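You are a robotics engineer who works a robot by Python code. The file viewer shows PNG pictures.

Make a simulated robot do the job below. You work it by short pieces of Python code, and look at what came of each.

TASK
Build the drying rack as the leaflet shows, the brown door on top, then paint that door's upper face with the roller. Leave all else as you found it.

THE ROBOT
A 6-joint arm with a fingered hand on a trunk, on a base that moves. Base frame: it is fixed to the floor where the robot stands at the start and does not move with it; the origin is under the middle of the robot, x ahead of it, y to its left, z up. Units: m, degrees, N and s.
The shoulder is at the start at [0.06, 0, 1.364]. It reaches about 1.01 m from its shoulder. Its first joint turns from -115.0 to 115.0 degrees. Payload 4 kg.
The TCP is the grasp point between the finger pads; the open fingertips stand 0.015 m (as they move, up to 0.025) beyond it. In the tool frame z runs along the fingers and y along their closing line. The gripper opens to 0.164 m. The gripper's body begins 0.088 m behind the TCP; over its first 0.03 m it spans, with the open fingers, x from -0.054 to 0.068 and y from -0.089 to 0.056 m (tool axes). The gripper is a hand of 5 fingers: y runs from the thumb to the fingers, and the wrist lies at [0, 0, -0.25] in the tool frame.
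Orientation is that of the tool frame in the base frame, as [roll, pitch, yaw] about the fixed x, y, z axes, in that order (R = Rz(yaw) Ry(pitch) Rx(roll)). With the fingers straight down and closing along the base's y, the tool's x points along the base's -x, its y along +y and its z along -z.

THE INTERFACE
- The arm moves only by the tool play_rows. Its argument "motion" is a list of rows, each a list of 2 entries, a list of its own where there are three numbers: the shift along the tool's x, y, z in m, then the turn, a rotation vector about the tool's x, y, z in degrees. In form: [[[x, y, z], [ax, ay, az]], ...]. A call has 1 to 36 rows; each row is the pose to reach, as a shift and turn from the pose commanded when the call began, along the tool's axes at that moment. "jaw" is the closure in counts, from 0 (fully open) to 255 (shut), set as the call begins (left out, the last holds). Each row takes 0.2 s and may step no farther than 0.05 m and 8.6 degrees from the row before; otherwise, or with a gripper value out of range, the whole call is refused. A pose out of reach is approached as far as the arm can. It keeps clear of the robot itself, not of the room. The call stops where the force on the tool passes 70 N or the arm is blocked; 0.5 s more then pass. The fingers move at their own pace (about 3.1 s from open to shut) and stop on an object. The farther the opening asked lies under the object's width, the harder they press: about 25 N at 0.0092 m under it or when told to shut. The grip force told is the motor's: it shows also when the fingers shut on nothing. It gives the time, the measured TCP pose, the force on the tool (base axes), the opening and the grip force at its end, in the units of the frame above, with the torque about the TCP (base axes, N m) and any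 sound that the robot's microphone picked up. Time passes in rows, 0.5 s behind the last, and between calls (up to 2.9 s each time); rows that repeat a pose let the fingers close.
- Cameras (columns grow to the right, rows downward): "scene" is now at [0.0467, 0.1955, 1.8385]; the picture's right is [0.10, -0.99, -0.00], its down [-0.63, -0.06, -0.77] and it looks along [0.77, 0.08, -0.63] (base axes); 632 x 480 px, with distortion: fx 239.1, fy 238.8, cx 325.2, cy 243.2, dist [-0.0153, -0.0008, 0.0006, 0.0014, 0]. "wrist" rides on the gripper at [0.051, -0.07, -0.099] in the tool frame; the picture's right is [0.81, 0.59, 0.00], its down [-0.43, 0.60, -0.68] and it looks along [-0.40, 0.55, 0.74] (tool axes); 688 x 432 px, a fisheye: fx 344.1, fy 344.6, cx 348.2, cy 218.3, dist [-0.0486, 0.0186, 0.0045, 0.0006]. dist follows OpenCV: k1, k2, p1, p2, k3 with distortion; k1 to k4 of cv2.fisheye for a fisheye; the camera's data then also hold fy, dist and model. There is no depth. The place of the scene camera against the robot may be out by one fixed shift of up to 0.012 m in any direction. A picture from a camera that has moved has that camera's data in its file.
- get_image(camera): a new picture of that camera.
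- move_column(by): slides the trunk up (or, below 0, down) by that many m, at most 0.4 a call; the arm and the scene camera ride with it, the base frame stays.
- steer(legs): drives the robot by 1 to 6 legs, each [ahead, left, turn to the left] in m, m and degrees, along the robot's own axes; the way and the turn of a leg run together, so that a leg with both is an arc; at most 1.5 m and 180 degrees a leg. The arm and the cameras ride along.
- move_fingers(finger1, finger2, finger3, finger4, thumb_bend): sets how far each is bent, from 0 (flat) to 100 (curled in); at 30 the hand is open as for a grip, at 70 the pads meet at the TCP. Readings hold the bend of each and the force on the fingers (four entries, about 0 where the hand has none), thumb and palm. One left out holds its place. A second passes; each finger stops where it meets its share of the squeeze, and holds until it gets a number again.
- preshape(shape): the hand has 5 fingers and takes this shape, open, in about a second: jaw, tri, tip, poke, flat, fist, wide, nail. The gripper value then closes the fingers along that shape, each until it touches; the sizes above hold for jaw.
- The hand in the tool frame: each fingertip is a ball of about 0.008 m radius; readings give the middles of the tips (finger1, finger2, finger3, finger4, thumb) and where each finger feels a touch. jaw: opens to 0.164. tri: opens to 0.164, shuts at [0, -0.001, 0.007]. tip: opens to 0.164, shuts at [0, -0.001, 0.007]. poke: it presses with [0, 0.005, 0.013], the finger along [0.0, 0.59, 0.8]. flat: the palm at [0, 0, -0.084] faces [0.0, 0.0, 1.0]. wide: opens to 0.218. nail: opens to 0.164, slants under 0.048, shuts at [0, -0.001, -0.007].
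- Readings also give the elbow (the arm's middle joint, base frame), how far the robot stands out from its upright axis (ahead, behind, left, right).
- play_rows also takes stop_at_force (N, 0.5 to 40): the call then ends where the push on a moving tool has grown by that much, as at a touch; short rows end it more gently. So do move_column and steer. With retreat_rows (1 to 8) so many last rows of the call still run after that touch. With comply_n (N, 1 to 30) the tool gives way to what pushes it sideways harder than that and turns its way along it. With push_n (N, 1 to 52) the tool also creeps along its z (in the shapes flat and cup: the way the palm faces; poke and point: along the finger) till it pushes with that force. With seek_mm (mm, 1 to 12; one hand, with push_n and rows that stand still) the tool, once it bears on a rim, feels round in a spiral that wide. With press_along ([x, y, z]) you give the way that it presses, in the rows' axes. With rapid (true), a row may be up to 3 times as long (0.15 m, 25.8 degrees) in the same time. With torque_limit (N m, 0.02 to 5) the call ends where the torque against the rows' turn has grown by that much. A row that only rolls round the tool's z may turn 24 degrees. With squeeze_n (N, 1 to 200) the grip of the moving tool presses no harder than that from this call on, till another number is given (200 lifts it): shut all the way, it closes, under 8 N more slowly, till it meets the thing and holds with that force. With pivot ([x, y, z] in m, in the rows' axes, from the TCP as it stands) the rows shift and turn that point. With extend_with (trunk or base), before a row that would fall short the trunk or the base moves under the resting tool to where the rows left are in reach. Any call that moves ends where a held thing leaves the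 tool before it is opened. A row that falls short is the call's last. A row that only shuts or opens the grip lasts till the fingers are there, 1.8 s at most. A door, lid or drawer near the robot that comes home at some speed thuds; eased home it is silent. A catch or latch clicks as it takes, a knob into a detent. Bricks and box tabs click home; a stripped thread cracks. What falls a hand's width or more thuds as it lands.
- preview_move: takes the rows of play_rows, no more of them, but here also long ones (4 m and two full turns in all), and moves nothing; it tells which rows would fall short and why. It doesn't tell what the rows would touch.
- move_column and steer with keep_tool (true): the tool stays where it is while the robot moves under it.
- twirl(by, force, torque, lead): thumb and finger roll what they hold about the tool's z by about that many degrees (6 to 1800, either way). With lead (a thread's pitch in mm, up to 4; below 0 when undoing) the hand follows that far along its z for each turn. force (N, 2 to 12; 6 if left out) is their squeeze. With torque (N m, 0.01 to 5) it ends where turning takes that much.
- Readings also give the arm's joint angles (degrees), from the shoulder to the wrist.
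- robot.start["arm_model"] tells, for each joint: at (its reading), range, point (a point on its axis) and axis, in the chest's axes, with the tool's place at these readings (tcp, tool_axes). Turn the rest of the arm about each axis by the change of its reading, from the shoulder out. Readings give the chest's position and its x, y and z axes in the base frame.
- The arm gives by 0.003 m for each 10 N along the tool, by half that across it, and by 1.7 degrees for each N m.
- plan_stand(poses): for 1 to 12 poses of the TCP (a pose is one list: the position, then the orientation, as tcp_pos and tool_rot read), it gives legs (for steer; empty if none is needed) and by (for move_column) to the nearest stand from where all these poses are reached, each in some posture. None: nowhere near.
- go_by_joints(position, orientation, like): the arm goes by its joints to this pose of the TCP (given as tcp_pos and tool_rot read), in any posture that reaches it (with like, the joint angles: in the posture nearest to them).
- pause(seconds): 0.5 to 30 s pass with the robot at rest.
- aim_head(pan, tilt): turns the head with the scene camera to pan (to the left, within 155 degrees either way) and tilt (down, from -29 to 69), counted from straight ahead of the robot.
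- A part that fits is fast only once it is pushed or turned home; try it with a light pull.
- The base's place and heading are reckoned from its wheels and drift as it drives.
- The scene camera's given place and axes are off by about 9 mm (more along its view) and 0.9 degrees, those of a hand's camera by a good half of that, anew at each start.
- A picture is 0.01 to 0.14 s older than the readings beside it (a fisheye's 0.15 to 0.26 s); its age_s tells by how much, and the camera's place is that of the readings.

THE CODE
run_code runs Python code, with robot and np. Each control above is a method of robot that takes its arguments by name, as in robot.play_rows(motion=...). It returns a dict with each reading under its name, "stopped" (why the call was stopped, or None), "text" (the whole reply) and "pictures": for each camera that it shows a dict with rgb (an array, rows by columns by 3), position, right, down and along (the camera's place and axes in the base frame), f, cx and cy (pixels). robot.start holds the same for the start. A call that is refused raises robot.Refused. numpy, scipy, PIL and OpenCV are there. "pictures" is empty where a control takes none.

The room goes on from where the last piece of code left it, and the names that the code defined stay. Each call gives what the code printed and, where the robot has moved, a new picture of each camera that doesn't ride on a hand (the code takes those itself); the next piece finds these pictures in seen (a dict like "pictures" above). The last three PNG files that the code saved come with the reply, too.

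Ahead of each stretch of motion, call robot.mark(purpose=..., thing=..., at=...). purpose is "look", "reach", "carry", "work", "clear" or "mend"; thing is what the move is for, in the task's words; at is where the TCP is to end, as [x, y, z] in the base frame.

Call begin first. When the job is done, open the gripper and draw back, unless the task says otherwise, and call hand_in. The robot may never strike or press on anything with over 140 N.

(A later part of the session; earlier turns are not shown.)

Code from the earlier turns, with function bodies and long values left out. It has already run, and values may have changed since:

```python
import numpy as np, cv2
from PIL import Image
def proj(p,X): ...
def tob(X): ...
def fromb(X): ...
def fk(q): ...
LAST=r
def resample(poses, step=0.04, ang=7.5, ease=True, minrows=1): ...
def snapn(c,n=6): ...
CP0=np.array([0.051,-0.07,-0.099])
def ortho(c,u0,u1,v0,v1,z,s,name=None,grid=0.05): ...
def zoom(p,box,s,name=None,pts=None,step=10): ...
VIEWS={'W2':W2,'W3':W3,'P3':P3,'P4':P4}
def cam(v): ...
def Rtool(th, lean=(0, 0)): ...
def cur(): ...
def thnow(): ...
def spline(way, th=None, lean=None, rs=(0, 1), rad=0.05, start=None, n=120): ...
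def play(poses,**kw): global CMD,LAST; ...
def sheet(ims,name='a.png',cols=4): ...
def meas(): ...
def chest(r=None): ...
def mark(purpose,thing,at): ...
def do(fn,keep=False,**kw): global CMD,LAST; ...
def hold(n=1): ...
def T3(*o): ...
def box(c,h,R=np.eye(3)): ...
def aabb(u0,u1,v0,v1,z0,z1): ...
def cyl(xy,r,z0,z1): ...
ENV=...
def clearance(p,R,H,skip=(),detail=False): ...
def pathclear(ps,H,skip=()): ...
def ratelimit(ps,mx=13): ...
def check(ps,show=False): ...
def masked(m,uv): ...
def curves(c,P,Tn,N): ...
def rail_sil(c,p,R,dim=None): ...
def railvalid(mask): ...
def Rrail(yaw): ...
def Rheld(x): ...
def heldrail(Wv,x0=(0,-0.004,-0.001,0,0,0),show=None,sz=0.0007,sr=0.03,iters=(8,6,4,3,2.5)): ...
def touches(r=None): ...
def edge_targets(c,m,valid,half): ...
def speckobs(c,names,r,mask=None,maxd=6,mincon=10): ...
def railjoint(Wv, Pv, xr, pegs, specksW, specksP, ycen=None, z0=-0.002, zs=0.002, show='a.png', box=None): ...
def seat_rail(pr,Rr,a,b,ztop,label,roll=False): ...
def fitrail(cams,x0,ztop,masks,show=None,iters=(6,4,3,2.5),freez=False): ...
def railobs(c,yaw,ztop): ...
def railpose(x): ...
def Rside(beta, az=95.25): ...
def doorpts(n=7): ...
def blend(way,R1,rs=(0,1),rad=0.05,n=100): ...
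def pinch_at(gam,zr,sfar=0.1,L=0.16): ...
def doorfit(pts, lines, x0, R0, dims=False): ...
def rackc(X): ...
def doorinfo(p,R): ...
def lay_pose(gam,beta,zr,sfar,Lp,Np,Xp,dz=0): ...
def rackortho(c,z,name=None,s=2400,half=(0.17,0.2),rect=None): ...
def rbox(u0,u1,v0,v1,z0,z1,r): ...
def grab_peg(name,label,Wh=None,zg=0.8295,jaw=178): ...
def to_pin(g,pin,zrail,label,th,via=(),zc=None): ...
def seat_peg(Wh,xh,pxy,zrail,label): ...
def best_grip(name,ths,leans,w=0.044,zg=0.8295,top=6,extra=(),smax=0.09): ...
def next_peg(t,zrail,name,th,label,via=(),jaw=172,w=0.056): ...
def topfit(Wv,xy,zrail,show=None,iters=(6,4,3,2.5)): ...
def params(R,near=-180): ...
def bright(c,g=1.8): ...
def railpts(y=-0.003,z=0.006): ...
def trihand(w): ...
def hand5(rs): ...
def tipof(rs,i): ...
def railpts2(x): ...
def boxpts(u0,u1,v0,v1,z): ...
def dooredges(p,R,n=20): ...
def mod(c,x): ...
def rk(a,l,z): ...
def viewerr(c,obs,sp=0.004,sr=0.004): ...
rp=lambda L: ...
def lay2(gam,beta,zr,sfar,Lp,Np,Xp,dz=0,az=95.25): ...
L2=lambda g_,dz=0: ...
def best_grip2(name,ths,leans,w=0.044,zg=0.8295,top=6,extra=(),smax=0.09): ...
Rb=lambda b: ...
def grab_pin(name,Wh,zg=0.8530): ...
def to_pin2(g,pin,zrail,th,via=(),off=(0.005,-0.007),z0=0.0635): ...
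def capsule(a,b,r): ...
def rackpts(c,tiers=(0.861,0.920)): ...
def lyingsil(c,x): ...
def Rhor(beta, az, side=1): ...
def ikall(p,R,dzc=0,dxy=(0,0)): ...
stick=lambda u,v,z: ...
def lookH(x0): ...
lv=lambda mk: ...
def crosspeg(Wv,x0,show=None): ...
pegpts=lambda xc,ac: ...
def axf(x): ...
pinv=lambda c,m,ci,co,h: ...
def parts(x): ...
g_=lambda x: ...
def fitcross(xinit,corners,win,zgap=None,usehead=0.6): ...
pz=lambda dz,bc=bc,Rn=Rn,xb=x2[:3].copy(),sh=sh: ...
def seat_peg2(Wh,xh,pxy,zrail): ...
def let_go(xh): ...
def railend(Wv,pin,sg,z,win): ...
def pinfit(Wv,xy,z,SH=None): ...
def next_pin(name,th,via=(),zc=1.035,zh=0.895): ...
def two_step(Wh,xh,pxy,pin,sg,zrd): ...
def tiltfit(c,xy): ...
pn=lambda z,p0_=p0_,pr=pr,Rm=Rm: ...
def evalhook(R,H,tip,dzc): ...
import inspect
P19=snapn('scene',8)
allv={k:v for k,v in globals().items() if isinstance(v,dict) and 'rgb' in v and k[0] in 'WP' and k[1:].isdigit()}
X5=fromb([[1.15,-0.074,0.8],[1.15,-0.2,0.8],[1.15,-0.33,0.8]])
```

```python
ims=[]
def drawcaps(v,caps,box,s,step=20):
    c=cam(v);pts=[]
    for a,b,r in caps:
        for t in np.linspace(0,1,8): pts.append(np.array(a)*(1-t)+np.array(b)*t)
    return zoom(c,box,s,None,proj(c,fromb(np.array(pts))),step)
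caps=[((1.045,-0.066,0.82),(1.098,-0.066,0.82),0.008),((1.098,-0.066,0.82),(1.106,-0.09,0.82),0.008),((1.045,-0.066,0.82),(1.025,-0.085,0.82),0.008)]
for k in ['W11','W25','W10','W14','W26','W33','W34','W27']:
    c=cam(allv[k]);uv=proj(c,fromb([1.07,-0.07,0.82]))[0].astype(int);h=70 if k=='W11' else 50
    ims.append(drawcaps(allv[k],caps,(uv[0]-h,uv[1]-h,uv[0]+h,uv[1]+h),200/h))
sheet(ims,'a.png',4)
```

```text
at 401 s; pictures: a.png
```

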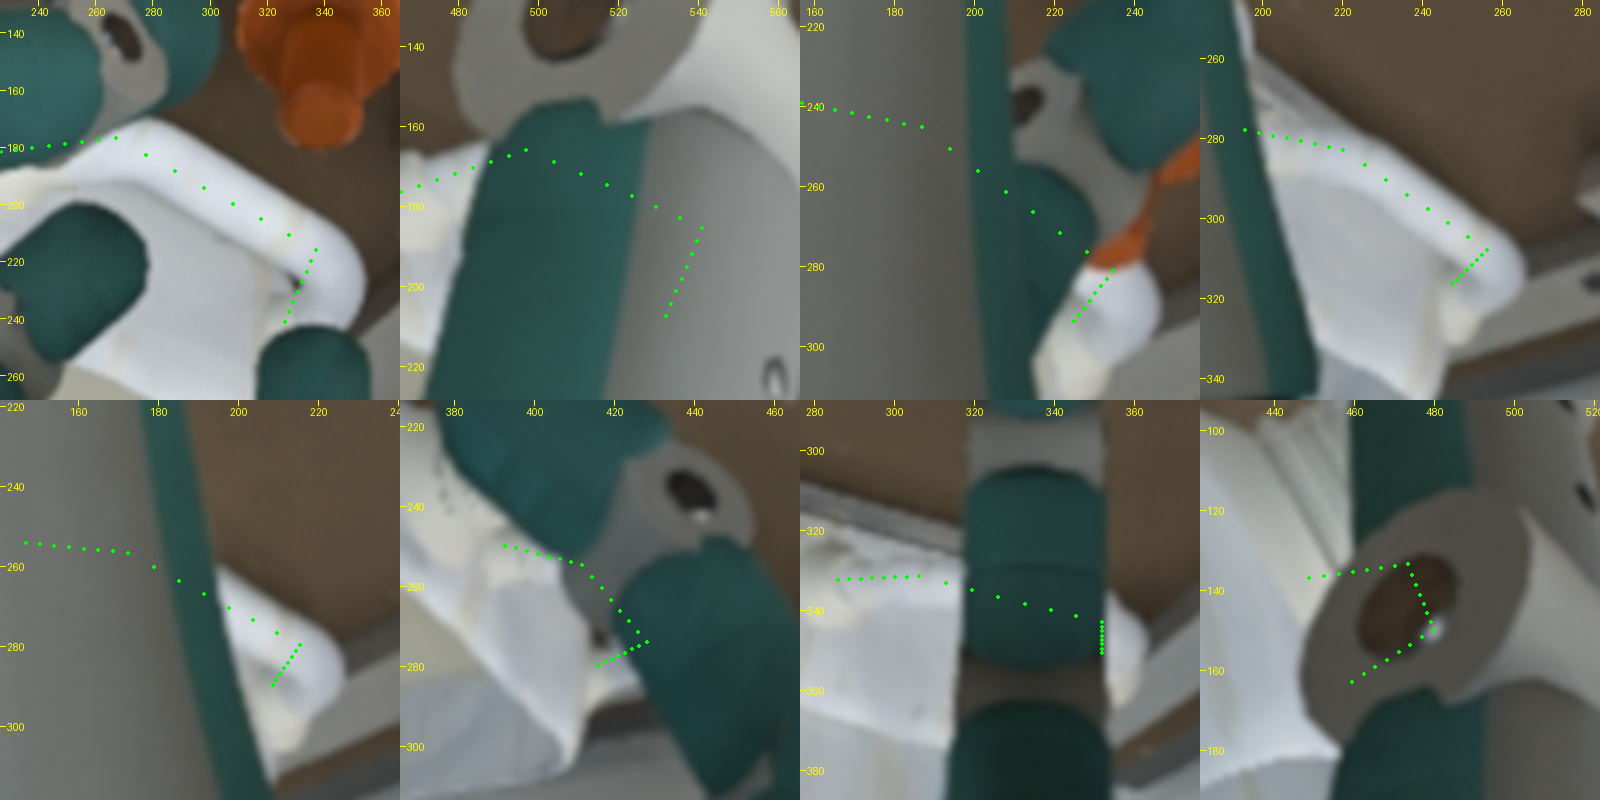

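```python
_c=[capsule((1.045,-0.065,0.82),(1.108,-0.065,0.82),0.010),capsule((1.108,-0.065,0.82),(1.114,-0.09,0.82),0.010),capsule((1.045,-0.065,0.82),(1.022,-0.085,0.82),0.010)]
ENV['trayhandle']=lambda X:np.min([f(X) for f in _c],0)
c0,C0=chest();print(tob(c0))
_,_,pts=fk(np.array(LAST['joint angles']));print([tob(C0@p+c0).round(3) for p in pts])
ENVH={k:ENV[k] for k in ['bench','wall','sill','wallR','tray','trayhandle','spout','board','bat1','brown','t3FR','railF2','door2']}
def clr(X,H,env,tipidx=None):
    best=(9,'',0)
    for k,f in env.items():
        d=f(X)-H[:,3]
        if k=='bench': d=d-0.0  # tips are near the bench anyway
        i=d.argmin()
        if d[i]<best[0]: best=(round(float(d[i]),4),k,int(H[i,4]))
    return best
res=[]
hp=[(1.15,-0.074),(1.15,0.014),(1.05,0.014)]
for r in (0.0135,0.039,0.06,0.09):
  for fi in (4,0,1,2,3):
    rs=[0.008]*5;rs[fi]=r;H=hand5(rs);idx=np.where(H[:,4]==fi)[0][-1];tip=H[idx,:3]
    others=[np.where(H[:,4]==j)[0][-1] for j in range(5) if j!=fi]
    for th in range(-330,-20,15):
      for ld in range(-90,46,15):
        for la in (25,35,45,55):
            R=Rtool(th,la*np.array([np.cos(np.radians(ld)),np.sin(np.radians(ld))]))
            X0=tob((H[:,:3]-tip)@R.T)
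            m=X0[:,2]-H[:,3];m[H[:,4]==fi]=1
            if m.min()<-0.0088+0.008: continue     # other fingers 8 mm higher than the hook
            dl=X0[idx-5]/np.linalg.norm(X0[idx-5])
            if dl[2]<np.sin(np.radians(33)): continue
            env={k:v for k,v in ENVH.items() if k not in('bench','bat1')}
            c=clr(X0+[1.15,-0.074,0.8045],H,env)
            if c[0]<0.006: continue
            for u,v in hp[1:]: c=min(c,clr(X0+[u,v,0.8045],H,env))
            if c[0]<0.006: continue
            wr=X0[-1]+[1.15,-0.074,0.8045]
            res.append((c,r,fi,th,ld,la,wr.round(3),round(np.degrees(np.arcsin(dl[2]))),round(m.min()+0.0088,3)))
print(len(res))
sh=tob(C0@pts[1]+c0);print(sh)
res2=[(x,np.linalg.norm(x[6]-sh),np.linalg.norm(x[6]-sh+[0,0,0.15])) for x in res]
res2=[x for x in res2 if x[2]<0.745]
res2.sort(key=lambda x:-x[0][0][0])
for x in res2[:40]: print(x[0],round(x[1],3),round(x[2],3))
```

```text
[0.2953 0.167  1.196 ]
[array([0.354, 0.167, 1.096]), array([0.354, 0.167, 1.196]), array([0.37 , 0.173, 1.301]), array([0.446, 0.198, 1.538]), array([0.549, 0.232, 1.458]), array([0.706, 0.284, 1.238]), array([0.705, 0.287, 1.168])]
120
[0.3535 0.167  1.1964]
((0.0132, 'trayhandle', 2), 0.09, 2, -255, 0, 25, array([1.071, 0.01 , 1.051]), 66, np.float64(0.011)) 0.749 0.734
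((0.013, 'trayhandle', 2), 0.09, 2, -255, 15, 25, array([ 1.073, -0.019,  1.06 ]), 70, np.float64(0.02)) 0.756 0.743
((0.0129, 'trayhandle', 3), 0.09, 3, -180, 0, 25, array([1.067, 0.012, 1.049]), 66, np.float64(0.009)) 0.745 0.73
((0.0127, 'trayhandle', 3), 0.09, 3, -180, 15, 25, array([ 1.068, -0.018,  1.058]), 69, np.float64(0.018)) 0.751 0.738
((0.0124, 'trayhandle', 4), 0.09, 4, -105, 15, 25, array([ 1.064, -0.016,  1.056]), 69, np.float64(0.017)) 0.747 0.734
((0.0124, 'tray', 0), 0.09, 1, -105, -60, 55, array([1.058, 0.057, 1.025]), 49, np.float64(0.07)) 0.733 0.713
((0.0123, 'board', 4), 0.09, 2, -30, -60, 55, array([1.062, 0.059, 1.025]), 49, np.float64(0.071)) 0.737 0.717
((0.012, 'trayhandle', 0), 0.09, 0, -30, 15, 25, array([ 1.06 , -0.015,  1.055]), 68, np.float64(0.015)) 0.743 0.73
((0.0118, 'trayhandle', 2), 0.09, 2, -240, 30, 25, array([ 1.061, -0.041,  1.06 ]), 70, np.float64(0.02)) 0.75 0.738
((0.0116, 'trayhandle', 1), 0.09, 1, -315, 15, 25, array([ 1.056, -0.014,  1.053]), 67, np.float64(0.013)) 0.739 0.725
((0.0116, 'trayhandle', 1), 0.09, 1, -300, 45, 25, array([ 1.06 , -0.065,  1.061]), 71, np.float64(0.022)) 0.756 0.744
((0.0115, 'trayhandle', 3), 0.09, 3, -165, 30, 25, array([ 1.057, -0.041,  1.058]), 69, np.float64(0.018)) 0.747 0.734
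((0.0113, 'trayhandle', 2), 0.09, 2, -240, 15, 25, array([ 1.052, -0.013,  1.051]), 66, np.float64(0.011)) 0.736 0.721
((0.0112, 'trayhandle', 2), 0.09, 2, -225, 45, 25, array([ 1.056, -0.065,  1.06 ]), 70, np.float64(0.02)) 0.752 0.74
((0.0111, 'trayhandle', 4), 0.09, 4, -90, 30, 25, array([ 1.052, -0.04 ,  1.056]), 69, np.float64(0.017)) 0.742 0.729
((0.0109, 'trayhandle', 3), 0.09, 3, -165, 15, 25, array([ 1.047, -0.013,  1.049]), 66, np.float64(0.009)) 0.731 0.716
((0.0108, 'trayhandle', 4), 0.09, 4, -120, -15, 35, array([1.049, 0.043, 1.028]), 56, np.float64(0.01)) 0.726 0.707
((0.0108, 'trayhandle', 3), 0.09, 3, -150, 45, 25, array([ 1.051, -0.066,  1.058]), 69, np.float64(0.018)) 0.748 0.735
((0.0104, 'trayhandle', 4), 0.09, 4, -75, 45, 25, array([ 1.047, -0.067,  1.056]), 69, np.float64(0.017)) 0.745 0.732
((0.0103, 'trayhandle', 1), 0.09, 1, -300, 30, 25, array([ 1.044, -0.041,  1.053]), 67, np.float64(0.013)) 0.735 0.721
((0.0101, 'trayhandle', 2), 0.09, 2, -270, 0, 35, array([ 1.046, -0.001,  1.045]), 61, np.float64(0.027)) 0.728 0.713
((0.0099, 'tray', 4), 0.09, 0, -180, -60, 55, array([1.054, 0.055, 1.024]), 49, np.float64(0.061)) 0.73 0.71
((0.0099, 'trayhandle', 2), 0.09, 2, -225, 30, 25, array([ 1.039, -0.041,  1.051]), 66, np.float64(0.011)) 0.731 0.716
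((0.0098, 'trayhandle', 4), 0.09, 4, -120, 30, 35, array([ 1.055, -0.077,  1.06 ]), 66, np.float64(0.042)) 0.755 0.743
((0.0098, 'trayhandle', 3), 0.09, 3, -195, 0, 35, array([1.043, 0.001, 1.043]), 61, np.float64(0.025)) 0.726 0.709
((0.0097, 'trayhandle', 2), 0.09, 2, -270, 15, 35, array([ 1.048, -0.043,  1.055]), 65, np.float64(0.037)) 0.739 0.726
((0.0096, 'trayhandle', 1), 0.09, 1, -285, 45, 25, array([ 1.039, -0.069,  1.053]), 67, np.float64(0.013)) 0.739 0.725
((0.0095, 'trayhandle', 4), 0.09, 4, -120, 0, 35, array([1.039, 0.004, 1.041]), 60, np.float64(0.022)) 0.722 0.705
((0.0095, 'trayhandle', 0), 0.09, 0, -45, 30, 35, array([ 1.051, -0.074,  1.058]), 66, np.float64(0.041)) 0.751 0.738
((0.0094, 'trayhandle', 3), 0.09, 3, -195, 15, 35, array([ 1.045, -0.04 ,  1.053]), 64, np.float64(0.035)) 0.736 0.722
((0.0094, 'trayhandle', 3), 0.09, 3, -150, 30, 25, array([ 1.035, -0.042,  1.049]), 66, np.float64(0.009)) 0.728 0.713
((0.0093, 'trayhandle', 1), 0.09, 1, -330, 30, 35, array([ 1.048, -0.072,  1.057]), 65, np.float64(0.039)) 0.748 0.735
((0.0092, 'trayhandle', 4), 0.09, 4, -120, 15, 35, array([ 1.041, -0.037,  1.052]), 63, np.float64(0.033)) 0.731 0.717
((0.0091, 'trayhandle', 0), 0.09, 0, -45, 0, 35, array([1.036, 0.006, 1.038]), 59, np.float64(0.02)) 0.719 0.701
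((0.009, 'tray', 4), 0.09, 0, -195, -75, 55, array([1.091, 0.076, 1.024]), 49, np.float64(0.061)) 0.763 0.743
((0.009, 'trayhandle', 2), 0.09, 2, -210, 45, 25, array([ 1.034, -0.071,  1.051]), 66, np.float64(0.011)) 0.735 0.721
((0.0089, 'trayhandle', 0), 0.09, 0, -45, 15, 35, array([ 1.038, -0.035,  1.05 ]), 63, np.float64(0.031)) 0.729 0.714
((0.0089, 'trayhandle', 2), 0.09, 2, -255, 30, 35, array([ 1.044, -0.07 ,  1.055]), 65, np.float64(0.037)) 0.744 0.73
((0.0089, 'trayhandle', 2), 0.09, 2, -240, 45, 35, array([ 1.046, -0.098,  1.055]), 65, np.float64(0.037)) 0.755 0.741
((0.0087, 'trayhandle', 1), 0.09, 1, -330, 0, 35, array([1.033, 0.008, 1.036]), 58, np.float64(0.017)) 0.716 0.698
at 401 s; pictures: none, as the robot has not moved
```

```python
def railang(uh,vh):
    Cc=np.array([1.091,-0.113]);D=np.hypot(Cc[0]-uh,vh-Cc[1]);return np.degrees(np.arctan2(Cc[0]-uh,vh-Cc[1])+np.arcsin(0.04/D))
def trihand(k,ro,spare=0.1187):
    # finger k acts as the thumb
    order=[4,0,1,2,3];j=order.index(k);rs=[0]*5
    rs[k]=ro;rs[order[(j+2)%5]]=ro/0.81;rs[order[(j+3)%5]]=ro/0.81;rs[order[(j+1)%5]]=spare;rs[order[(j+4)%5]]=spare
    return hand5(rs)
env=dict(ENVH);env.pop('bench');env.update({k:ENV[k] for k in ['t2FR','railN3','bat2']})
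for uh in (1.03,1.045,1.06,1.075):
    ph=railang(uh,0.012);d=np.array([np.sin(np.radians(ph)),-np.cos(np.radians(ph))]);n=np.array([-d[1],d[0]])
    print('uh',uh,'phi',round(ph,1),'tail u',round(uh+0.28*d[0]+0.015*n[0],3))
    for side in (0,180):
      out=[]
      for s in (0.0,0.01,0.02):
        for la in (-5,0,5):
          for ln in (-6,0,6,10):
            R=Rtool(ph+side,la*d+ln*n);H=trihand(4,0.031);p=fromb(np.r_[np.array([uh,0.012])+s*d,0.8015])
            X=tob(H[:,:3]@R.T+p);c=clr(X,H,env);out.append((c,s,la,ln,round(float((X[:,2]-H[:,3]).min()-0.786),4),round(float(np.linalg.norm(X[-1]-sh)),3)))
      out.sort(key=lambda x:-x[0][0])
      for o in out[:3]: print('  ',side,o)
```

```text
uh 1.03 phi 42.7 tail u 1.231
   0 ((0.0051, 'spout', 1), 0.01, 0, -6, -0.0025, 0.732)
   0 ((0.0049, 'spout', 1), 0.01, 5, -6, -0.0025, 0.715)
   0 ((0.0026, 'trayhandle', 1), 0.01, -5, -6, -0.0025, 0.75)
   180 ((-0.0142, 'tray', 3), 0.0, 5, -6, -0.0044, 0.707)
   180 ((-0.0156, 'tray', 3), 0.0, 5, 0, -0.0012, 0.692)
   180 ((-0.0157, 'tray', 3), 0.0, 0, -6, -0.0025, 0.724)
uh 1.045 phi 37.7 tail u 1.228
   0 ((0.0042, 'trayhandle', 1), 0.01, 5, -6, -0.0025, 0.732)
   0 ((0.0032, 'bat1', 4), 0.0, 5, 0, -0.0012, 0.707)
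   0 ((0.0028, 'bat1', 4), 0.0, 0, 0, 0.0007, 0.723)
   180 ((-0.0182, 'tray', 3), 0.0, 5, -6, -0.0044, 0.724)
   180 ((-0.0195, 'tray', 3), 0.0, 5, 0, -0.0012, 0.707)
   180 ((-0.0196, 'tray', 3), 0.0, -5, 10, -0.0046, 0.715)
uh 1.06 phi 32.0 tail u 1.221
   0 ((0.0063, 'trayhandle', 1), 0.0, 5, 6, -0.0044, 0.705)
   0 ((0.0055, 'bat1', 4), 0.0, 5, 0, -0.0012, 0.723)
   0 ((0.0052, 'bat1', 4), 0.0, 0, 0, 0.0007, 0.738)
   180 ((-0.0217, 'tray', 3), 0.0, 5, -6, -0.0044, 0.742)
   180 ((-0.0227, 'tray', 3), 0.0, -5, 10, -0.0046, 0.725)
   180 ((-0.0228, 'tray', 3), 0.0, -5, 6, -0.0025, 0.736)
uh 1.075 phi 25.8 tail u 1.21
   0 ((0.0083, 'bat1', 4), 0.0, 5, 0, -0.0012, 0.739)
   0 ((0.0071, 'bat1', 4), 0.0, 5, -6, -0.0025, 0.76)
   0 ((0.007, 'trayhandle', 1), 0.0, 5, 6, -0.0044, 0.719)
   180 ((-0.0236, 'tray', 3), 0.0, -5, 10, -0.0046, 0.734)
   180 ((-0.0239, 'tray', 3), 0.02, -5, -6, -0.0044, 0.798)
   180 ((-0.0241, 'tray', 3), 0.0, 5, -6, -0.0044, 0.76)
at 401 s; pictures: none, as the robot has not moved
```

```python
for uh in (1.06,1.07):
    ph=railang(uh,0.012);d=np.array([np.sin(np.radians(ph)),-np.cos(np.radians(ph))]);n=np.array([-d[1],d[0]])
    for ln in (0,5):
      for dz in (0,0.05,-0.05):
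        R=Rtool(ph,5*d+ln*n);p=fromb([uh,0.012,0.805]);print(uh,round(ph),ln,dz,ikall(p,R,dz))
for pos,th in (((0.99,0.2,0.82),15),((0.99,0.2,0.82),30),((1.03,0.08,0.81),20),((1.03,0.08,0.81),30)):
    print(pos,th,ikall(fromb(pos),Rtool(th,(3,0))))
for fi,th in ((1,-315),(0,-30),(3,-180),(2,-255)):
    rs=[0.008]*5;rs[fi]=0.09;H=hand5(rs);tip=H[np.where(H[:,4]==fi)[0][-1],:3]
    R=Rtool(th,25*np.array([np.cos(.26),np.sin(.26)]))
    for u,v in ((1.15,-0.074),(1.15,0.012),(1.07,0.012)):
        print(fi,th,ikall(fromb([u,v,0.808])-R@tip,R))
```

```text
1.06 32 0 0 [[11, 75, 49, -4, 53, 139]]
1.06 32 0 0.05 [[11, 82, 43, -5, 52, 140]]
1.06 32 0 -0.05 [[11, 69, 52, -4, 55, 139]]
1.06 32 5 0 [[12, 72, 55, 0, 46, 136]]
1.06 32 5 0.05 [[12, 79, 50, 0, 44, 136]]
1.06 32 5 -0.05 [[12, 66, 59, 0, 48, 136]]
1.07 28 0 0 [[10, 78, 43, -5, 56, 144]]
1.07 28 0 0.05 [[10, 86, 36, -5, 55, 144]]
1.07 28 0 -0.05 [[10, 72, 47, -5, 58, 144]]
1.07 28 5 0 [[12, 74, 51, -1, 48, 141]]
1.07 28 5 0.05 [[12, 81, 46, -1, 46, 141]]
1.07 28 5 -0.05 [[12, 68, 55, -1, 50, 141]]
(0.99, 0.2, 0.82) 15 [[-3, 59, 78, 0, 39, 168]]
(0.99, 0.2, 0.82) 30 [[-3, 59, 78, 0, 39, 153]]
(1.03, 0.08, 0.81) 20 [[7, 67, 64, 1, 46, 152]]
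(1.03, 0.08, 0.81) 30 [[7, 67, 64, 1, 46, 142]]
1 -315 [[14, 80, 40, -161, -40, -72], [14, 80, 40, 19, 40, 108]]
1 -315 [[7, 75, 49, -163, -34, -65], [7, 75, 49, 17, 34, 115]]
1 -315 [[8, 62, 76, -152, -21, -78], [8, 62, 76, 28, 21, 102]]
0 -30 [[14, 81, 37, -162, -41, 4]]
0 -30 [[7, 76, 47, -163, -35, 11], [7, 76, 47, 17, 35, -169]]
0 -30 [[8, 62, 75, -153, -22, -2]]
3 -180 [[14, 84, 31, 17, 44, -25], [14, 84, 31, -163, -44, 155]]
3 -180 [[7, 78, 42, 16, 37, -18]]
3 -180 [[8, 63, 73, 26, 23, -30], [8, 63, 73, -154, -23, 150]]
2 -255 [[14, 86, 27, -163, -46, -129], [14, 86, 27, 17, 46, 51]]
2 -255 [[8, 79, 40, 15, 39, 57]]
2 -255 [[8, 63, 72, -155, -24, -135], [8, 63, 72, 25, 24, 45]]
at 401 s; pictures: none, as the robot has not moved
```

```python
print(tob(cur()[0]),params(cur()[1]),thnow())
HK_TH=-315;HK_L=25*np.array([np.cos(.26),np.sin(.26)]);RHK=Rtool(HK_TH,HK_L)
HHK=hand5([0.008,0.09,0.008,0.008,0.008]);tipHK=HHK[np.where(HHK[:,4]==1)[0][-1],:3];print(tipHK,tob(RHK@tipHK))
def seen_from(p,R,X,H):
    o=p+R@CP0;Hh=H[H[:,4]<=5];S=Hh[:,:3]@R.T+p;out=[]
    for x in np.array(X).reshape(-1,3):
        d=fromb(x)-o;L=np.linalg.norm(d);d/=L;t=np.clip((S-o)@d,0,L);out.append((np.linalg.norm(S-o-t[:,None]*d,axis=1)-Hh[:,3]).min())
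    return np.round(out,3)
Hop=trihand(4,0.031)
for P in ((1.06,0.03,0.90),(1.08,0.02,0.90),(1.08,-0.02,0.92),(1.06,-0.02,0.92),(1.08,0.0,0.91),(1.08,0.05,0.89)):
    p=fromb(P);print(P,seen_from(p,RHK,[[1.15,-0.074,0.8],[1.15,-0.054,0.8],[1.15,0.046,0.792],[1.15,-0.2,0.8]],Hop),clearance(p,RHK,Hop,(),True)[:2],ikall(p,RHK)[-1:])
for dz in (0.05,0.03,0.02,0.01):
  for du,dv in ((0,0),(0,0.02),(-0.01,0.02)):
    p=fromb([1.15+du,-0.074+dv,0.808+dz])-RHK@tipHK;print(dz,du,dv,tob(p).round(3),seen_from(p,RHK,[[1.15,-0.074,0.8],[1.15,-0.054,0.8]],HHK),clearance(p,RHK,HHK,('rail5',),True)[:2])
```

```text
[0.7052 0.2949 0.9859] (np.float64(-175.10199714854141), array([-0.243 ,  2.7088])) (np.float64(-175.10199714854141), array([-0.243 ,  2.7088]))
[0.0529 0.0728 0.007 ] [-0.0079 -0.0873 -0.0218]
(1.06, 0.03, 0.9) [ 0.013  0.017  0.032 -0.01 ] [('sill', 0.0479, 6), ('wall', 0.0639, 0)] [[15, 53, 80, 28, 27, 97]]
(1.08, 0.02, 0.9) [ 0.014  0.018  0.024 -0.007] [('sill', 0.0293, 6), ('wall', 0.0439, 0)] [[15, 56, 74, 25, 30, 99]]
(1.08, -0.02, 0.92) [0.022 0.026 0.018 0.   ] [('sill', 0.0244, 6), ('board', 0.0247, 0)] [[19, 56, 71, 25, 34, 98]]
(1.06, -0.02, 0.92) [0.024 0.027 0.023 0.   ] [('board', 0.044, 0), ('sill', 0.0444, 6)] [[19, 53, 77, 27, 32, 95]]
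(1.08, 0.0, 0.91) [ 0.018  0.022  0.02  -0.004] [('sill', 0.0258, 6), ('board', 0.0354, 0)] [[17, 56, 73, 25, 32, 98]]
(1.08, 0.05, 0.89) [ 0.007  0.011  0.03  -0.008] [('sill', 0.0344, 6), ('wall', 0.0439, 0)] [[13, 56, 76, 25, 28, 102]]
0.05 0 0 [1.158 0.013 0.88 ] [-0.008 -0.009] [('wall', 0.0124, 6), ('sill', 0.0143, 6)]
0.05 0 0.02 [1.158 0.033 0.88 ] [-0.004 -0.008] [('wall', 0.0124, 6), ('sill', 0.0143, 6)]
0.05 -0.01 0.02 [1.148 0.033 0.88 ] [-0.002 -0.007] [('sill', 0.0176, 6), ('wall', 0.0224, 6)]
0.03 0 0 [1.158 0.013 0.86 ] [-0.008 -0.009] [('wall', 0.0124, 6), ('trayhandle', 0.0239, 1)]
0.03 0 0.02 [1.158 0.033 0.86 ] [-0.002 -0.008] [('wall', 0.0124, 6), ('trayhandle', 0.0282, 1)]
0.03 -0.01 0.02 [1.148 0.033 0.86 ] [-0.    -0.005] [('trayhandle', 0.0195, 1), ('wall', 0.0224, 6)]
0.02 0 0 [1.158 0.013 0.85 ] [-0.007 -0.01 ] [('wall', 0.0124, 6), ('trayhandle', 0.0202, 1)]
0.02 0 0.02 [1.158 0.033 0.85 ] [-0.002 -0.007] [('wall', 0.0124, 6), ('trayhandle', 0.0246, 1)]
0.02 -0.01 0.02 [1.148 0.033 0.85 ] [ 0.001 -0.005] [('trayhandle', 0.0157, 1), ('wall', 0.0224, 6)]
0.01 0 0 [1.158 0.013 0.84 ] [-0.005 -0.012] [('wall', 0.0124, 6), ('trayhandle', 0.0165, 1)]
0.01 0 0.02 [1.158 0.033 0.84 ] [-0.001 -0.005] [('wall', 0.0124, 6), ('trayhandle', 0.0211, 1)]
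0.01 -0.01 0.02 [1.148 0.033 0.84 ] [ 0.001 -0.004] [('trayhandle', 0.0124, 1), ('wall', 0.0224, 6)]
at 401 s; pictures: none, as the robot has not moved
```

```python
HK_TH=-312;HK_L=27*np.array([np.cos(.30),np.sin(.30)]);RHK=Rtool(HK_TH,HK_L)
for u,v in ((1.15,-0.074),(1.15,0.012),(1.07,0.012)):
    p=fromb([u,v,0.8045])-RHK@tipHK;print(clearance(p,RHK,HHK,('rail5','bench'),True),ikall(p,RHK)[-1:])
p0=tob(cur()[0])
d=spline([p0+[0,0,0.07],(0.93,0.08,1.05),(1.07,0.02,0.90)],th=HK_TH,lean=HK_L,rs=(0.13,0.92),rad=0.08)
ps=ratelimit(resample(d,step=0.04,ang=8));check(ps)
pathclear(ps[2:],Hop,('railN3',))
print([ (tob(p).round(3).tolist()) for p,R in ps[:5]])
```

```text
[('trayhandle', 0.0104, 1), ('wall', 0.0226, 6), ('tray', 0.0242, 1), ('bat1', 0.0266, 3)] [[15, 78, 44, 24, 37, 100]]
[('wall', 0.0226, 6), ('bat1', 0.0237, 1), ('sill', 0.0542, 8), ('trayhandle', 0.0666, 1)] [[8, 74, 53, 23, 31, 107]]
[('bat1', 0.0237, 1), ('trayhandle', 0.0592, 1), ('spout', 0.0763, 1), ('sill', 0.0893, 6)] [[9, 61, 79, 37, 20, 89]]
rows 22 ik err 0.0 q min [-19.   4.   0.  78.   4.  27.   8.] max [ 16.  55.   0. 133.  34.  47.  89.] max step 6.0
clearance 14 [('t3FR', 0.0312, 3), ('t2FR', 0.0574, 3), ('railF2', 0.0599, 3), ('sill', 0.0669, 0)]
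[[0.705, 0.295, 1.008], [0.718, 0.283, 1.041], [0.745, 0.257, 1.053], [0.768, 0.234, 1.054], [0.788, 0.215, 1.054]]
at 401 s; pictures: none, as the robot has not moved
```

```python
mark('clear','rail',p0+[0,0,0.06])
play(hold(1),jaw=180)
print(LAST['grip_width'],LAST['finger forces'])
if max(LAST['finger forces'])<1:
    mark('reach','rail',(1.07,0.02,0.90))
    play(ps)
    W37=snapn('wrist',4);P20=snapn('scene',4)
    Image.fromarray(W37['rgb']).resize((1376,864),Image.BICUBIC).save('a.png')
    ortho(cam(W37),1.0,1.26,-0.25,0.1,0.80,3500,'b.png')
```

```text
t 402.7 stopped None tcp [0.705  0.2934 0.9846] th,lean [-175.    -0.2    2.5] F [0.4 0.4 0.3] T [0.04 0.01 0.02] w 0.0491 gf 0.0 ff [0.1, 0.1, 0.0, 0.0, 0.0, 0.0] q [-18.8, 9.8, 0.0, 133.4, 4.1, 36.2, 10.1]
  > mean force: [0.3, -0.46, 1.07]
  meas-cmd mm [-0.2 -1.5 -1.3] deg [-0.22 -0.03  0.14]
0.0491 [0.1, 0.1, 0.0, 0.0, 0.0, 0.0]
t 408.2 stopped None tcp [1.071  0.0213 0.9018] th,lean [-311.8   25.9    8.1] F [-0.7 -0.2  0.1] T [0.01 0.01 0.01] w 0.0494 gf 0.0 ff [0.0, 0.1, 0.0, 0.0, 0.0, 0.0] q [16.0, 54.2, 0.0, 78.4, 32.6, 28.3, 89.1]
  meas-cmd mm [1.  1.3 1.8] deg [ 0.08 -0.15  0.21]
at 408 s; pictures: scene, a.png, b.png
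```

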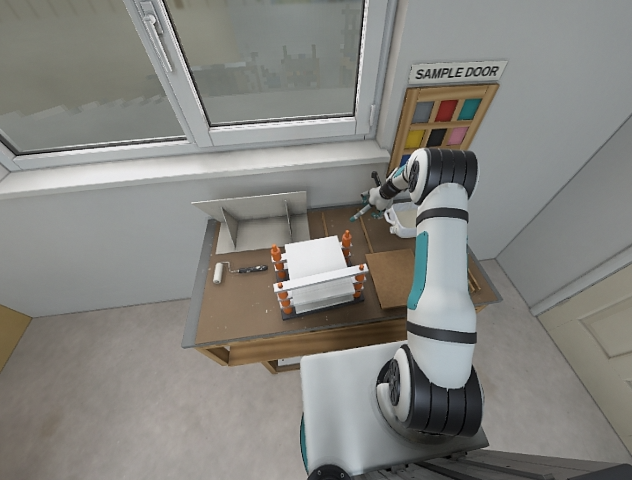

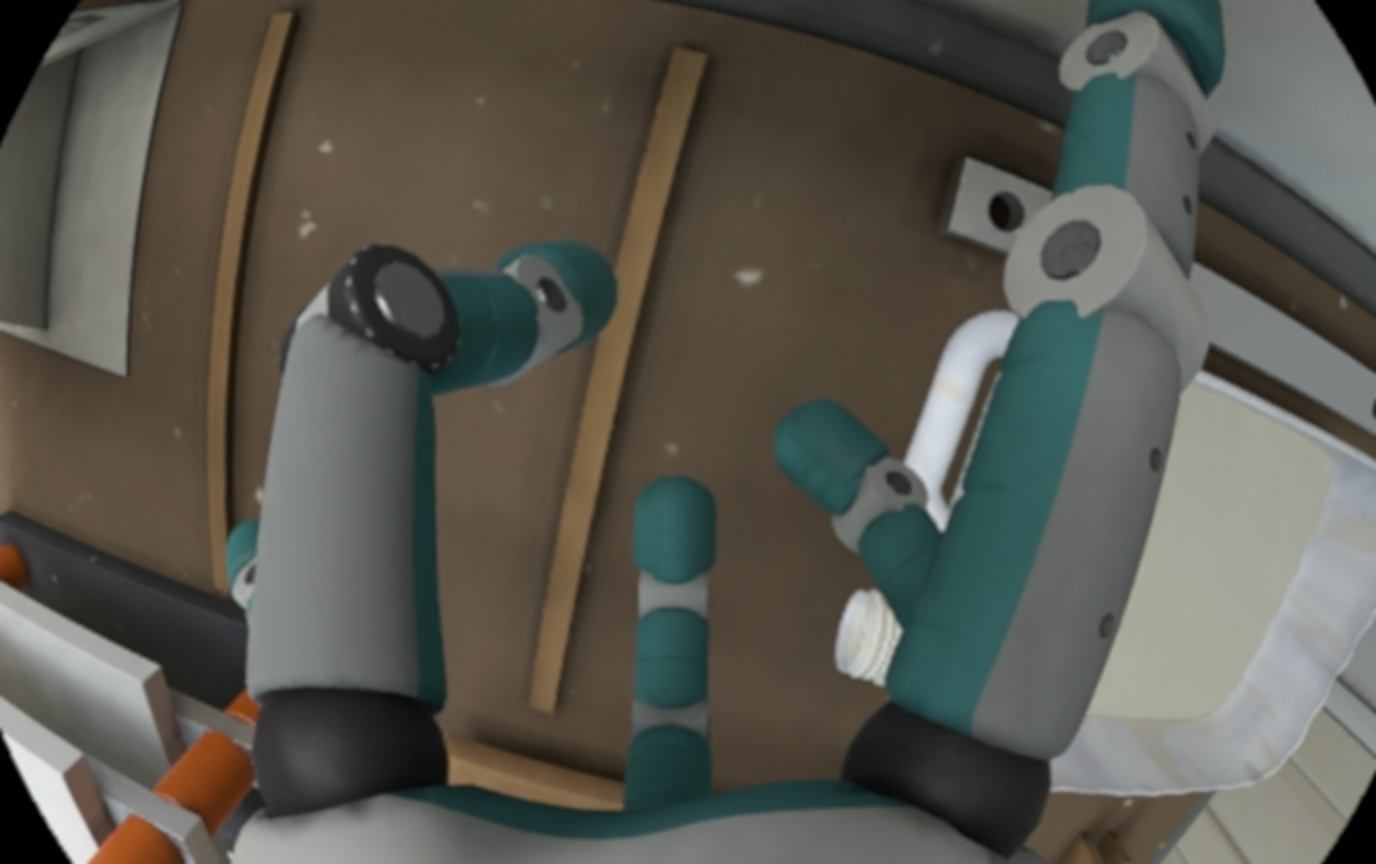

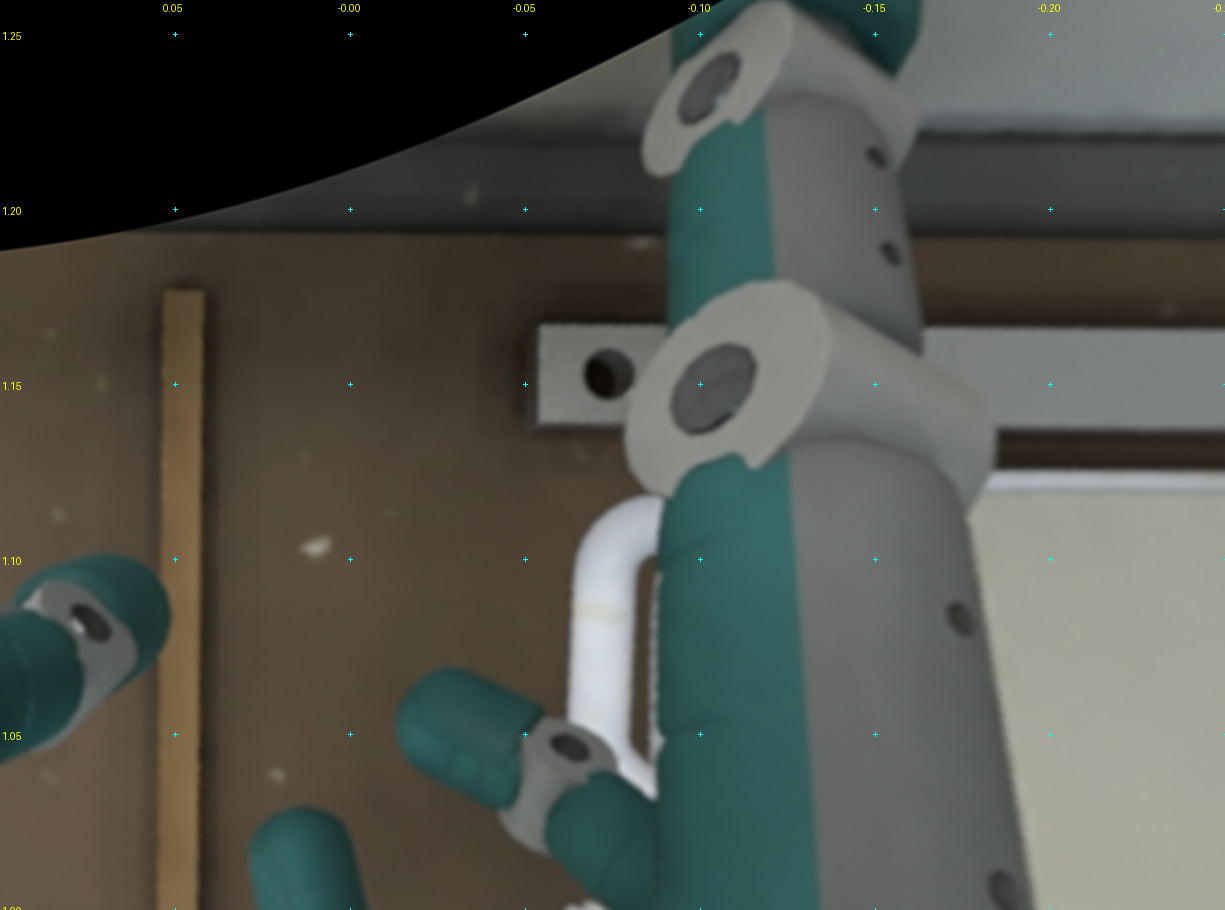

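```python
c=cam(W37);print(tob(c['position']))
ortho(c,1.12,1.18,-0.11,-0.04,0.80,14000,'a.png',grid=0.01)
for k in ('W11',):
    print(T3((W37,(503.0,105.3)),(allv[k],(386.6,235.6))))
```

```text
[1.11   0.0195 1.0334]
(array([ 1.1535, -0.076 ,  0.7966]), [(0.6, 0.6), (0.7, -0.3)])
at 408 s; pictures: a.png
```

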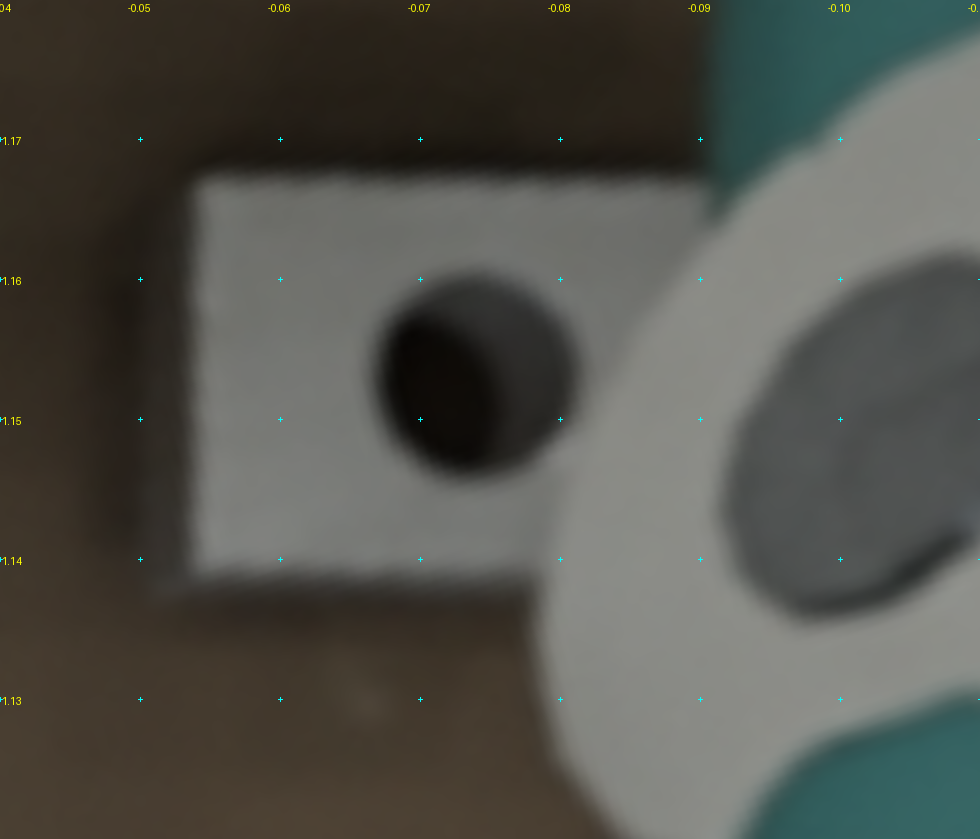

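```python
ENV['tray']=rbox(0.952,1.120,-0.311,-0.088,0.786,0.86,0.025);ENVH['tray']=ENV['tray']
HOLE=np.array([1.153,-0.074,0.8035])
pH=fromb(HOLE+[0,0,0.016])-RHK@tipHK
mark('reach','rail',tob(pH)-[0,0,0.014])
do(robot.move_fingers,keep=True,finger1=70,finger2=30,finger3=70,finger4=70,thumb_bend=70)
print(LAST['bend'],LAST['fingertips'])
d=spline([tob(pH)+[-0.012,0.008,0.022],tob(pH)-[0.0008,0.001,0]],th=HK_TH,lean=HK_L,rad=0.03)
ps=resample(d,step=0.018);check(ps);pathclear(ps,HHK,('rail5',))
Hmid=hand5([0.08,0.09,0.008,0.08,0.008]);print([round(clearance(p,R,Hmid,('rail5',)),3) for p,R in ps])
```

```text
t 409.5 stopped None tcp [1.071  0.021  0.9018] th,lean [-311.8   25.9    8.1] F [ 0.1 -0.1 -0.2] T [0.03 0.01 0.  ] w 0.0492 gf 0.1 ff [0.1, 0.1, 0.1, 0.0, 0.0, 0.0] q [16.0, 54.2, 0.0, 78.4, 32.6, 28.3, 89.1]
  > mean force: [0.1, -0.08, -0.13]
[39.0, 36.0, 67.0, 37.0, 69.0] [[0.0625, -0.0203, 0.0157], [0.0447, 0.0615, 0.0097], [-0.0071, 0.0103, 0.0079], [-0.0707, -0.0232, 0.0111], [0.0, -0.0075, 0.0057]]
rows 8 ik err 0.0 q min [15. 55.  0. 44. 23. 28. 89.] max [ 16.  77.   0.  78.  32.  38. 101.] max step 6.0
clearance 1 [('tray', 0.0133, 1), ('trayhandle', 0.028, 1), ('sill', 0.0284, 6), ('bench', 0.072, 1)]
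[np.float64(0.016), np.float64(0.013), np.float64(0.013), np.float64(0.015), np.float64(0.013), np.float64(0.001), np.float64(-0.005), np.float64(-0.007)]
at 409 s; pictures: scene
```

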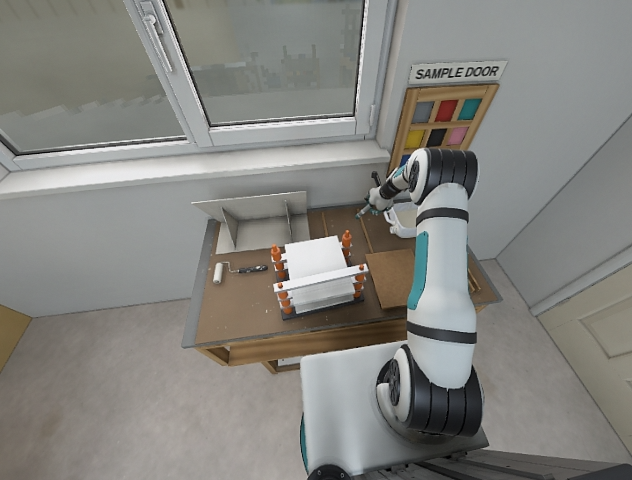

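```python
d=spline([tob(pH)+[-0.015,0.018,0.025],tob(pH)-[0.0008,0.001,0]],th=HK_TH,lean=HK_L,rad=0.03)
ps=resample(d,step=0.017);check(ps);pathclear(ps,HHK,('rail5',))
play(ps)
print(LAST['bend'],LAST['fingertips'])
p,R=meas();ball=tob(p+R@np.array(LAST['fingertips'][1]));print('ball',ball)
W38=snapn('wrist',3)
Image.fromarray(W38['rgb']).resize((1376,864),Image.BICUBIC).save('a.png')
ortho(cam(W38),1.08,1.24,-0.18,0.08,0.80,4500,'b.png',grid=0.02)
```

```text
rows 8 ik err 0.0 q min [14. 55.  0. 44. 23. 28. 89.] max [ 16.  77.   0.  78.  32.  38. 101.] max step 6.0
clearance 4 [('trayhandle', 0.0161, 1), ('tray', 0.0281, 1), ('sill', 0.0343, 6), ('wall', 0.0393, 6)]
t 411.7 stopped None tcp [1.1561 0.0125 0.843 ] th,lean [-311.8   25.9    8.1] F [ 0.9 -1.  -0.4] T [-0.09 -0.02  0.03] w 0.0001 gf 0.0 ff [0.1, 0.1, 0.0, 0.1, 0.0, 0.0] q [14.7, 75.7, 0.0, 45.7, 23.8, 37.6, 100.4]
  meas-cmd mm [1.2 0.  1.2] deg [ 0.08 -0.15  0.21]
[66.0, 30.0, 70.0, 66.0, 72.0] [[0.0131, -0.0034, 0.0102], [0.0531, 0.0727, 0.006], [-0.0039, 0.0067, 0.0079], [-0.0121, -0.0039, 0.0093], [0.0007, -0.0072, 0.0051]]
ball [ 1.1535 -0.0751  0.8215]
at 412 s; pictures: scene, a.png, b.png
```

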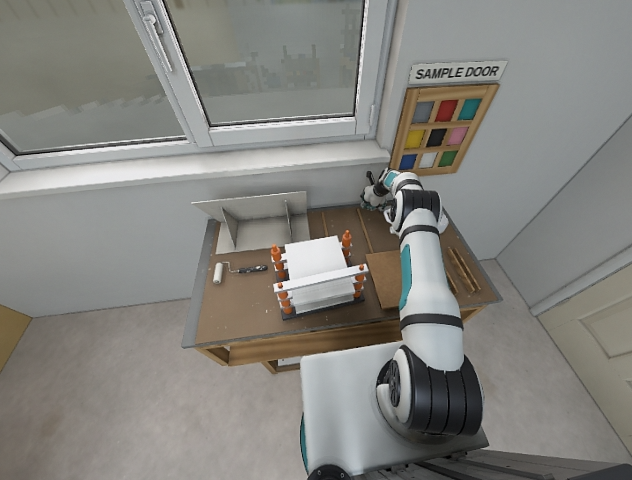

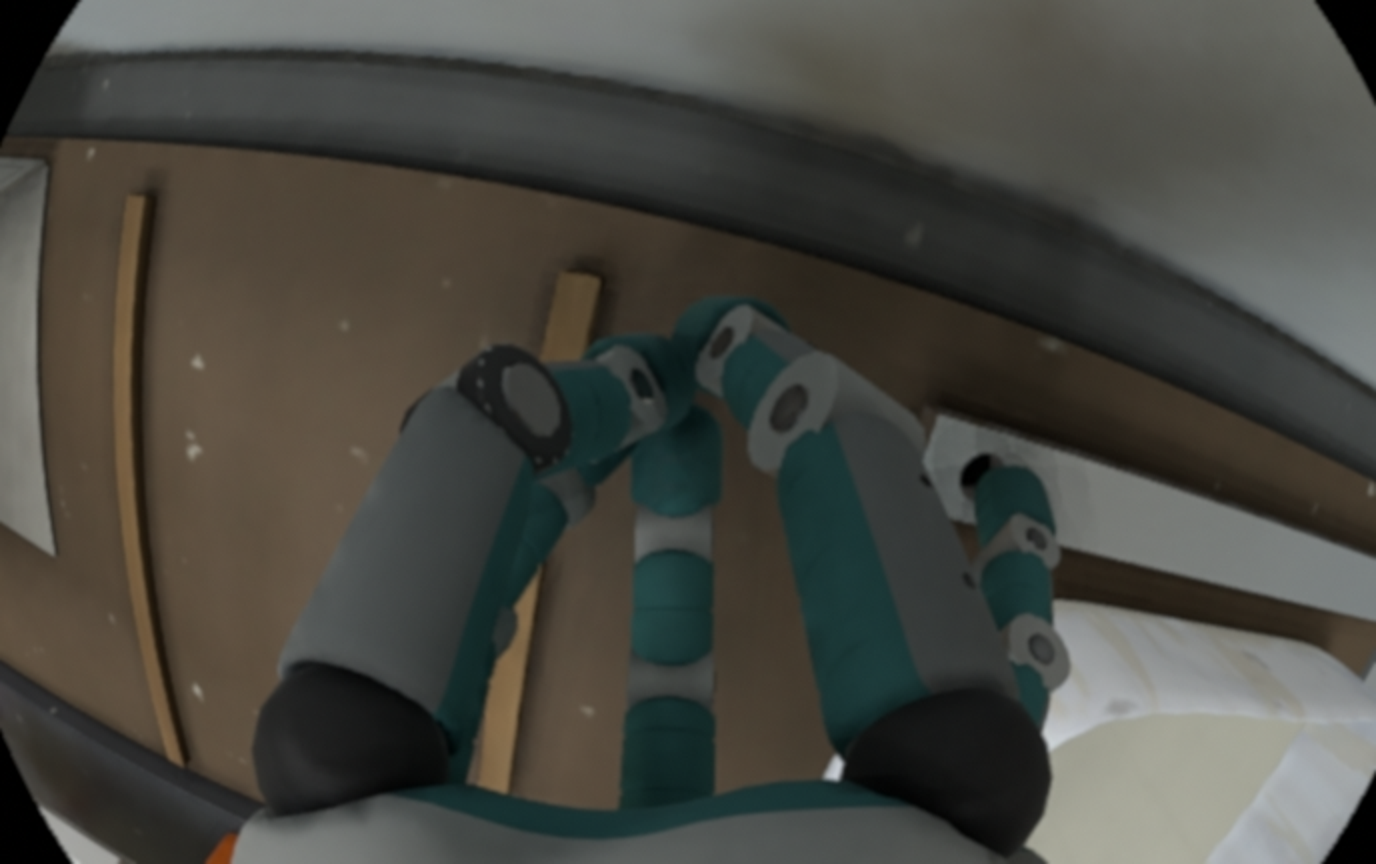

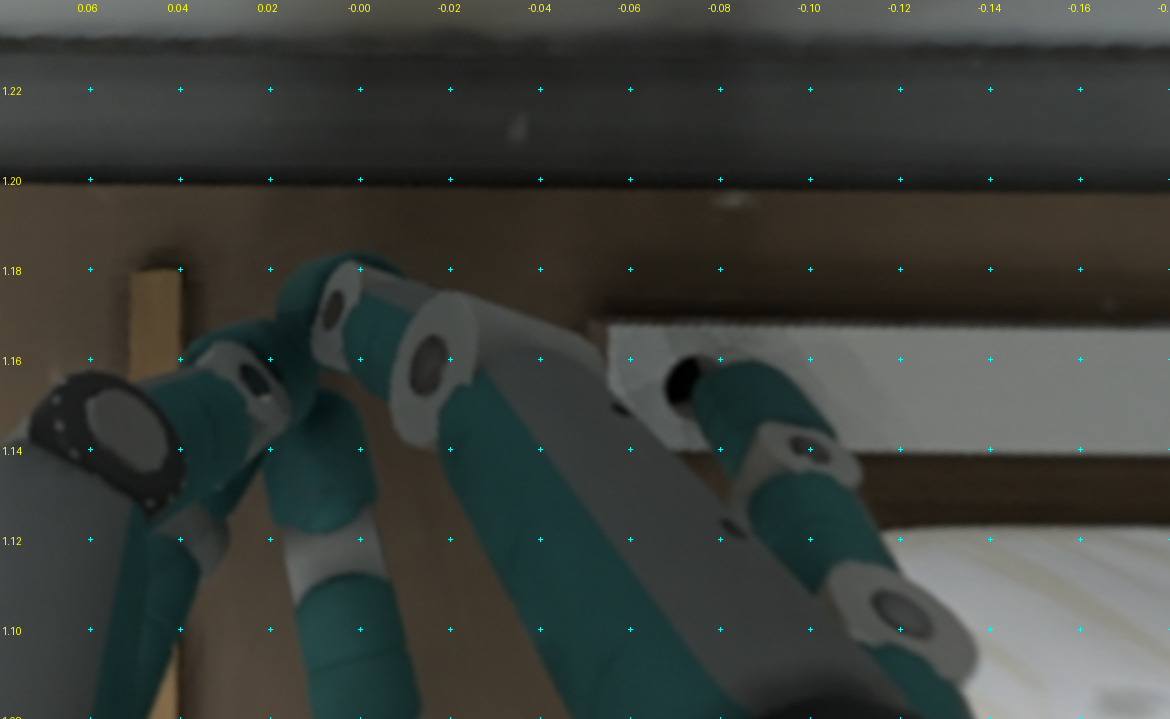

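```python
mark('work','rail',tob(cur()[0])+[-0.085,0.088,-0.016])
p0=tob(cur()[0])
ps=[(fromb(p0-[0,0,dz]),RHK) for dz in (0.005,0.010,0.013,0.015,0.0165,0.018,0.0195,0.021)]
play(ps,stop_at_force=2)
p,R=meas();ball=tob(p+R@np.array(LAST['fingertips'][1]));print('ball',ball,LAST['touch'],LAST['bend'])
W38b=snapn('wrist',2)
ortho(cam(W38b),1.11,1.2,-0.14,-0.02,0.80,8000,'b.png',grid=0.02)
```

```text
t 413.1 stopped stopped in row 5: the force on the tool changed by as much as was asked; the commanded pose now lies on the row's line, as far along as the tool got tcp [1.1545 0.0135 0.8293] th,lean [-311.9   25.8    8.1] F [-0.7 -0.7  1.5] T [-0.09 -0.01 -0.04] w 0.0001 gf 0.7 ff [0.0, 1.0, 0.0, 0.0, 0.1, 0.1] q [14.6, 77.3, 0.0, 44.6, 23.9, 37.1, 100.4]
  > touch: [-, [0.0583, 0.0746, 0.0121], -, -, -]
  > stopped in row 5: the force on the tool changed by as much as was asked; the commanded pose now lies on the row's line, as far along as the tool got
ball [ 1.1517 -0.0741  0.8078] [None, [0.0583, 0.0746, 0.0121], None, None, None] [66.0, 30.0, 70.0, 66.0, 70.0]
at 413 s; pictures: scene, b.png
```

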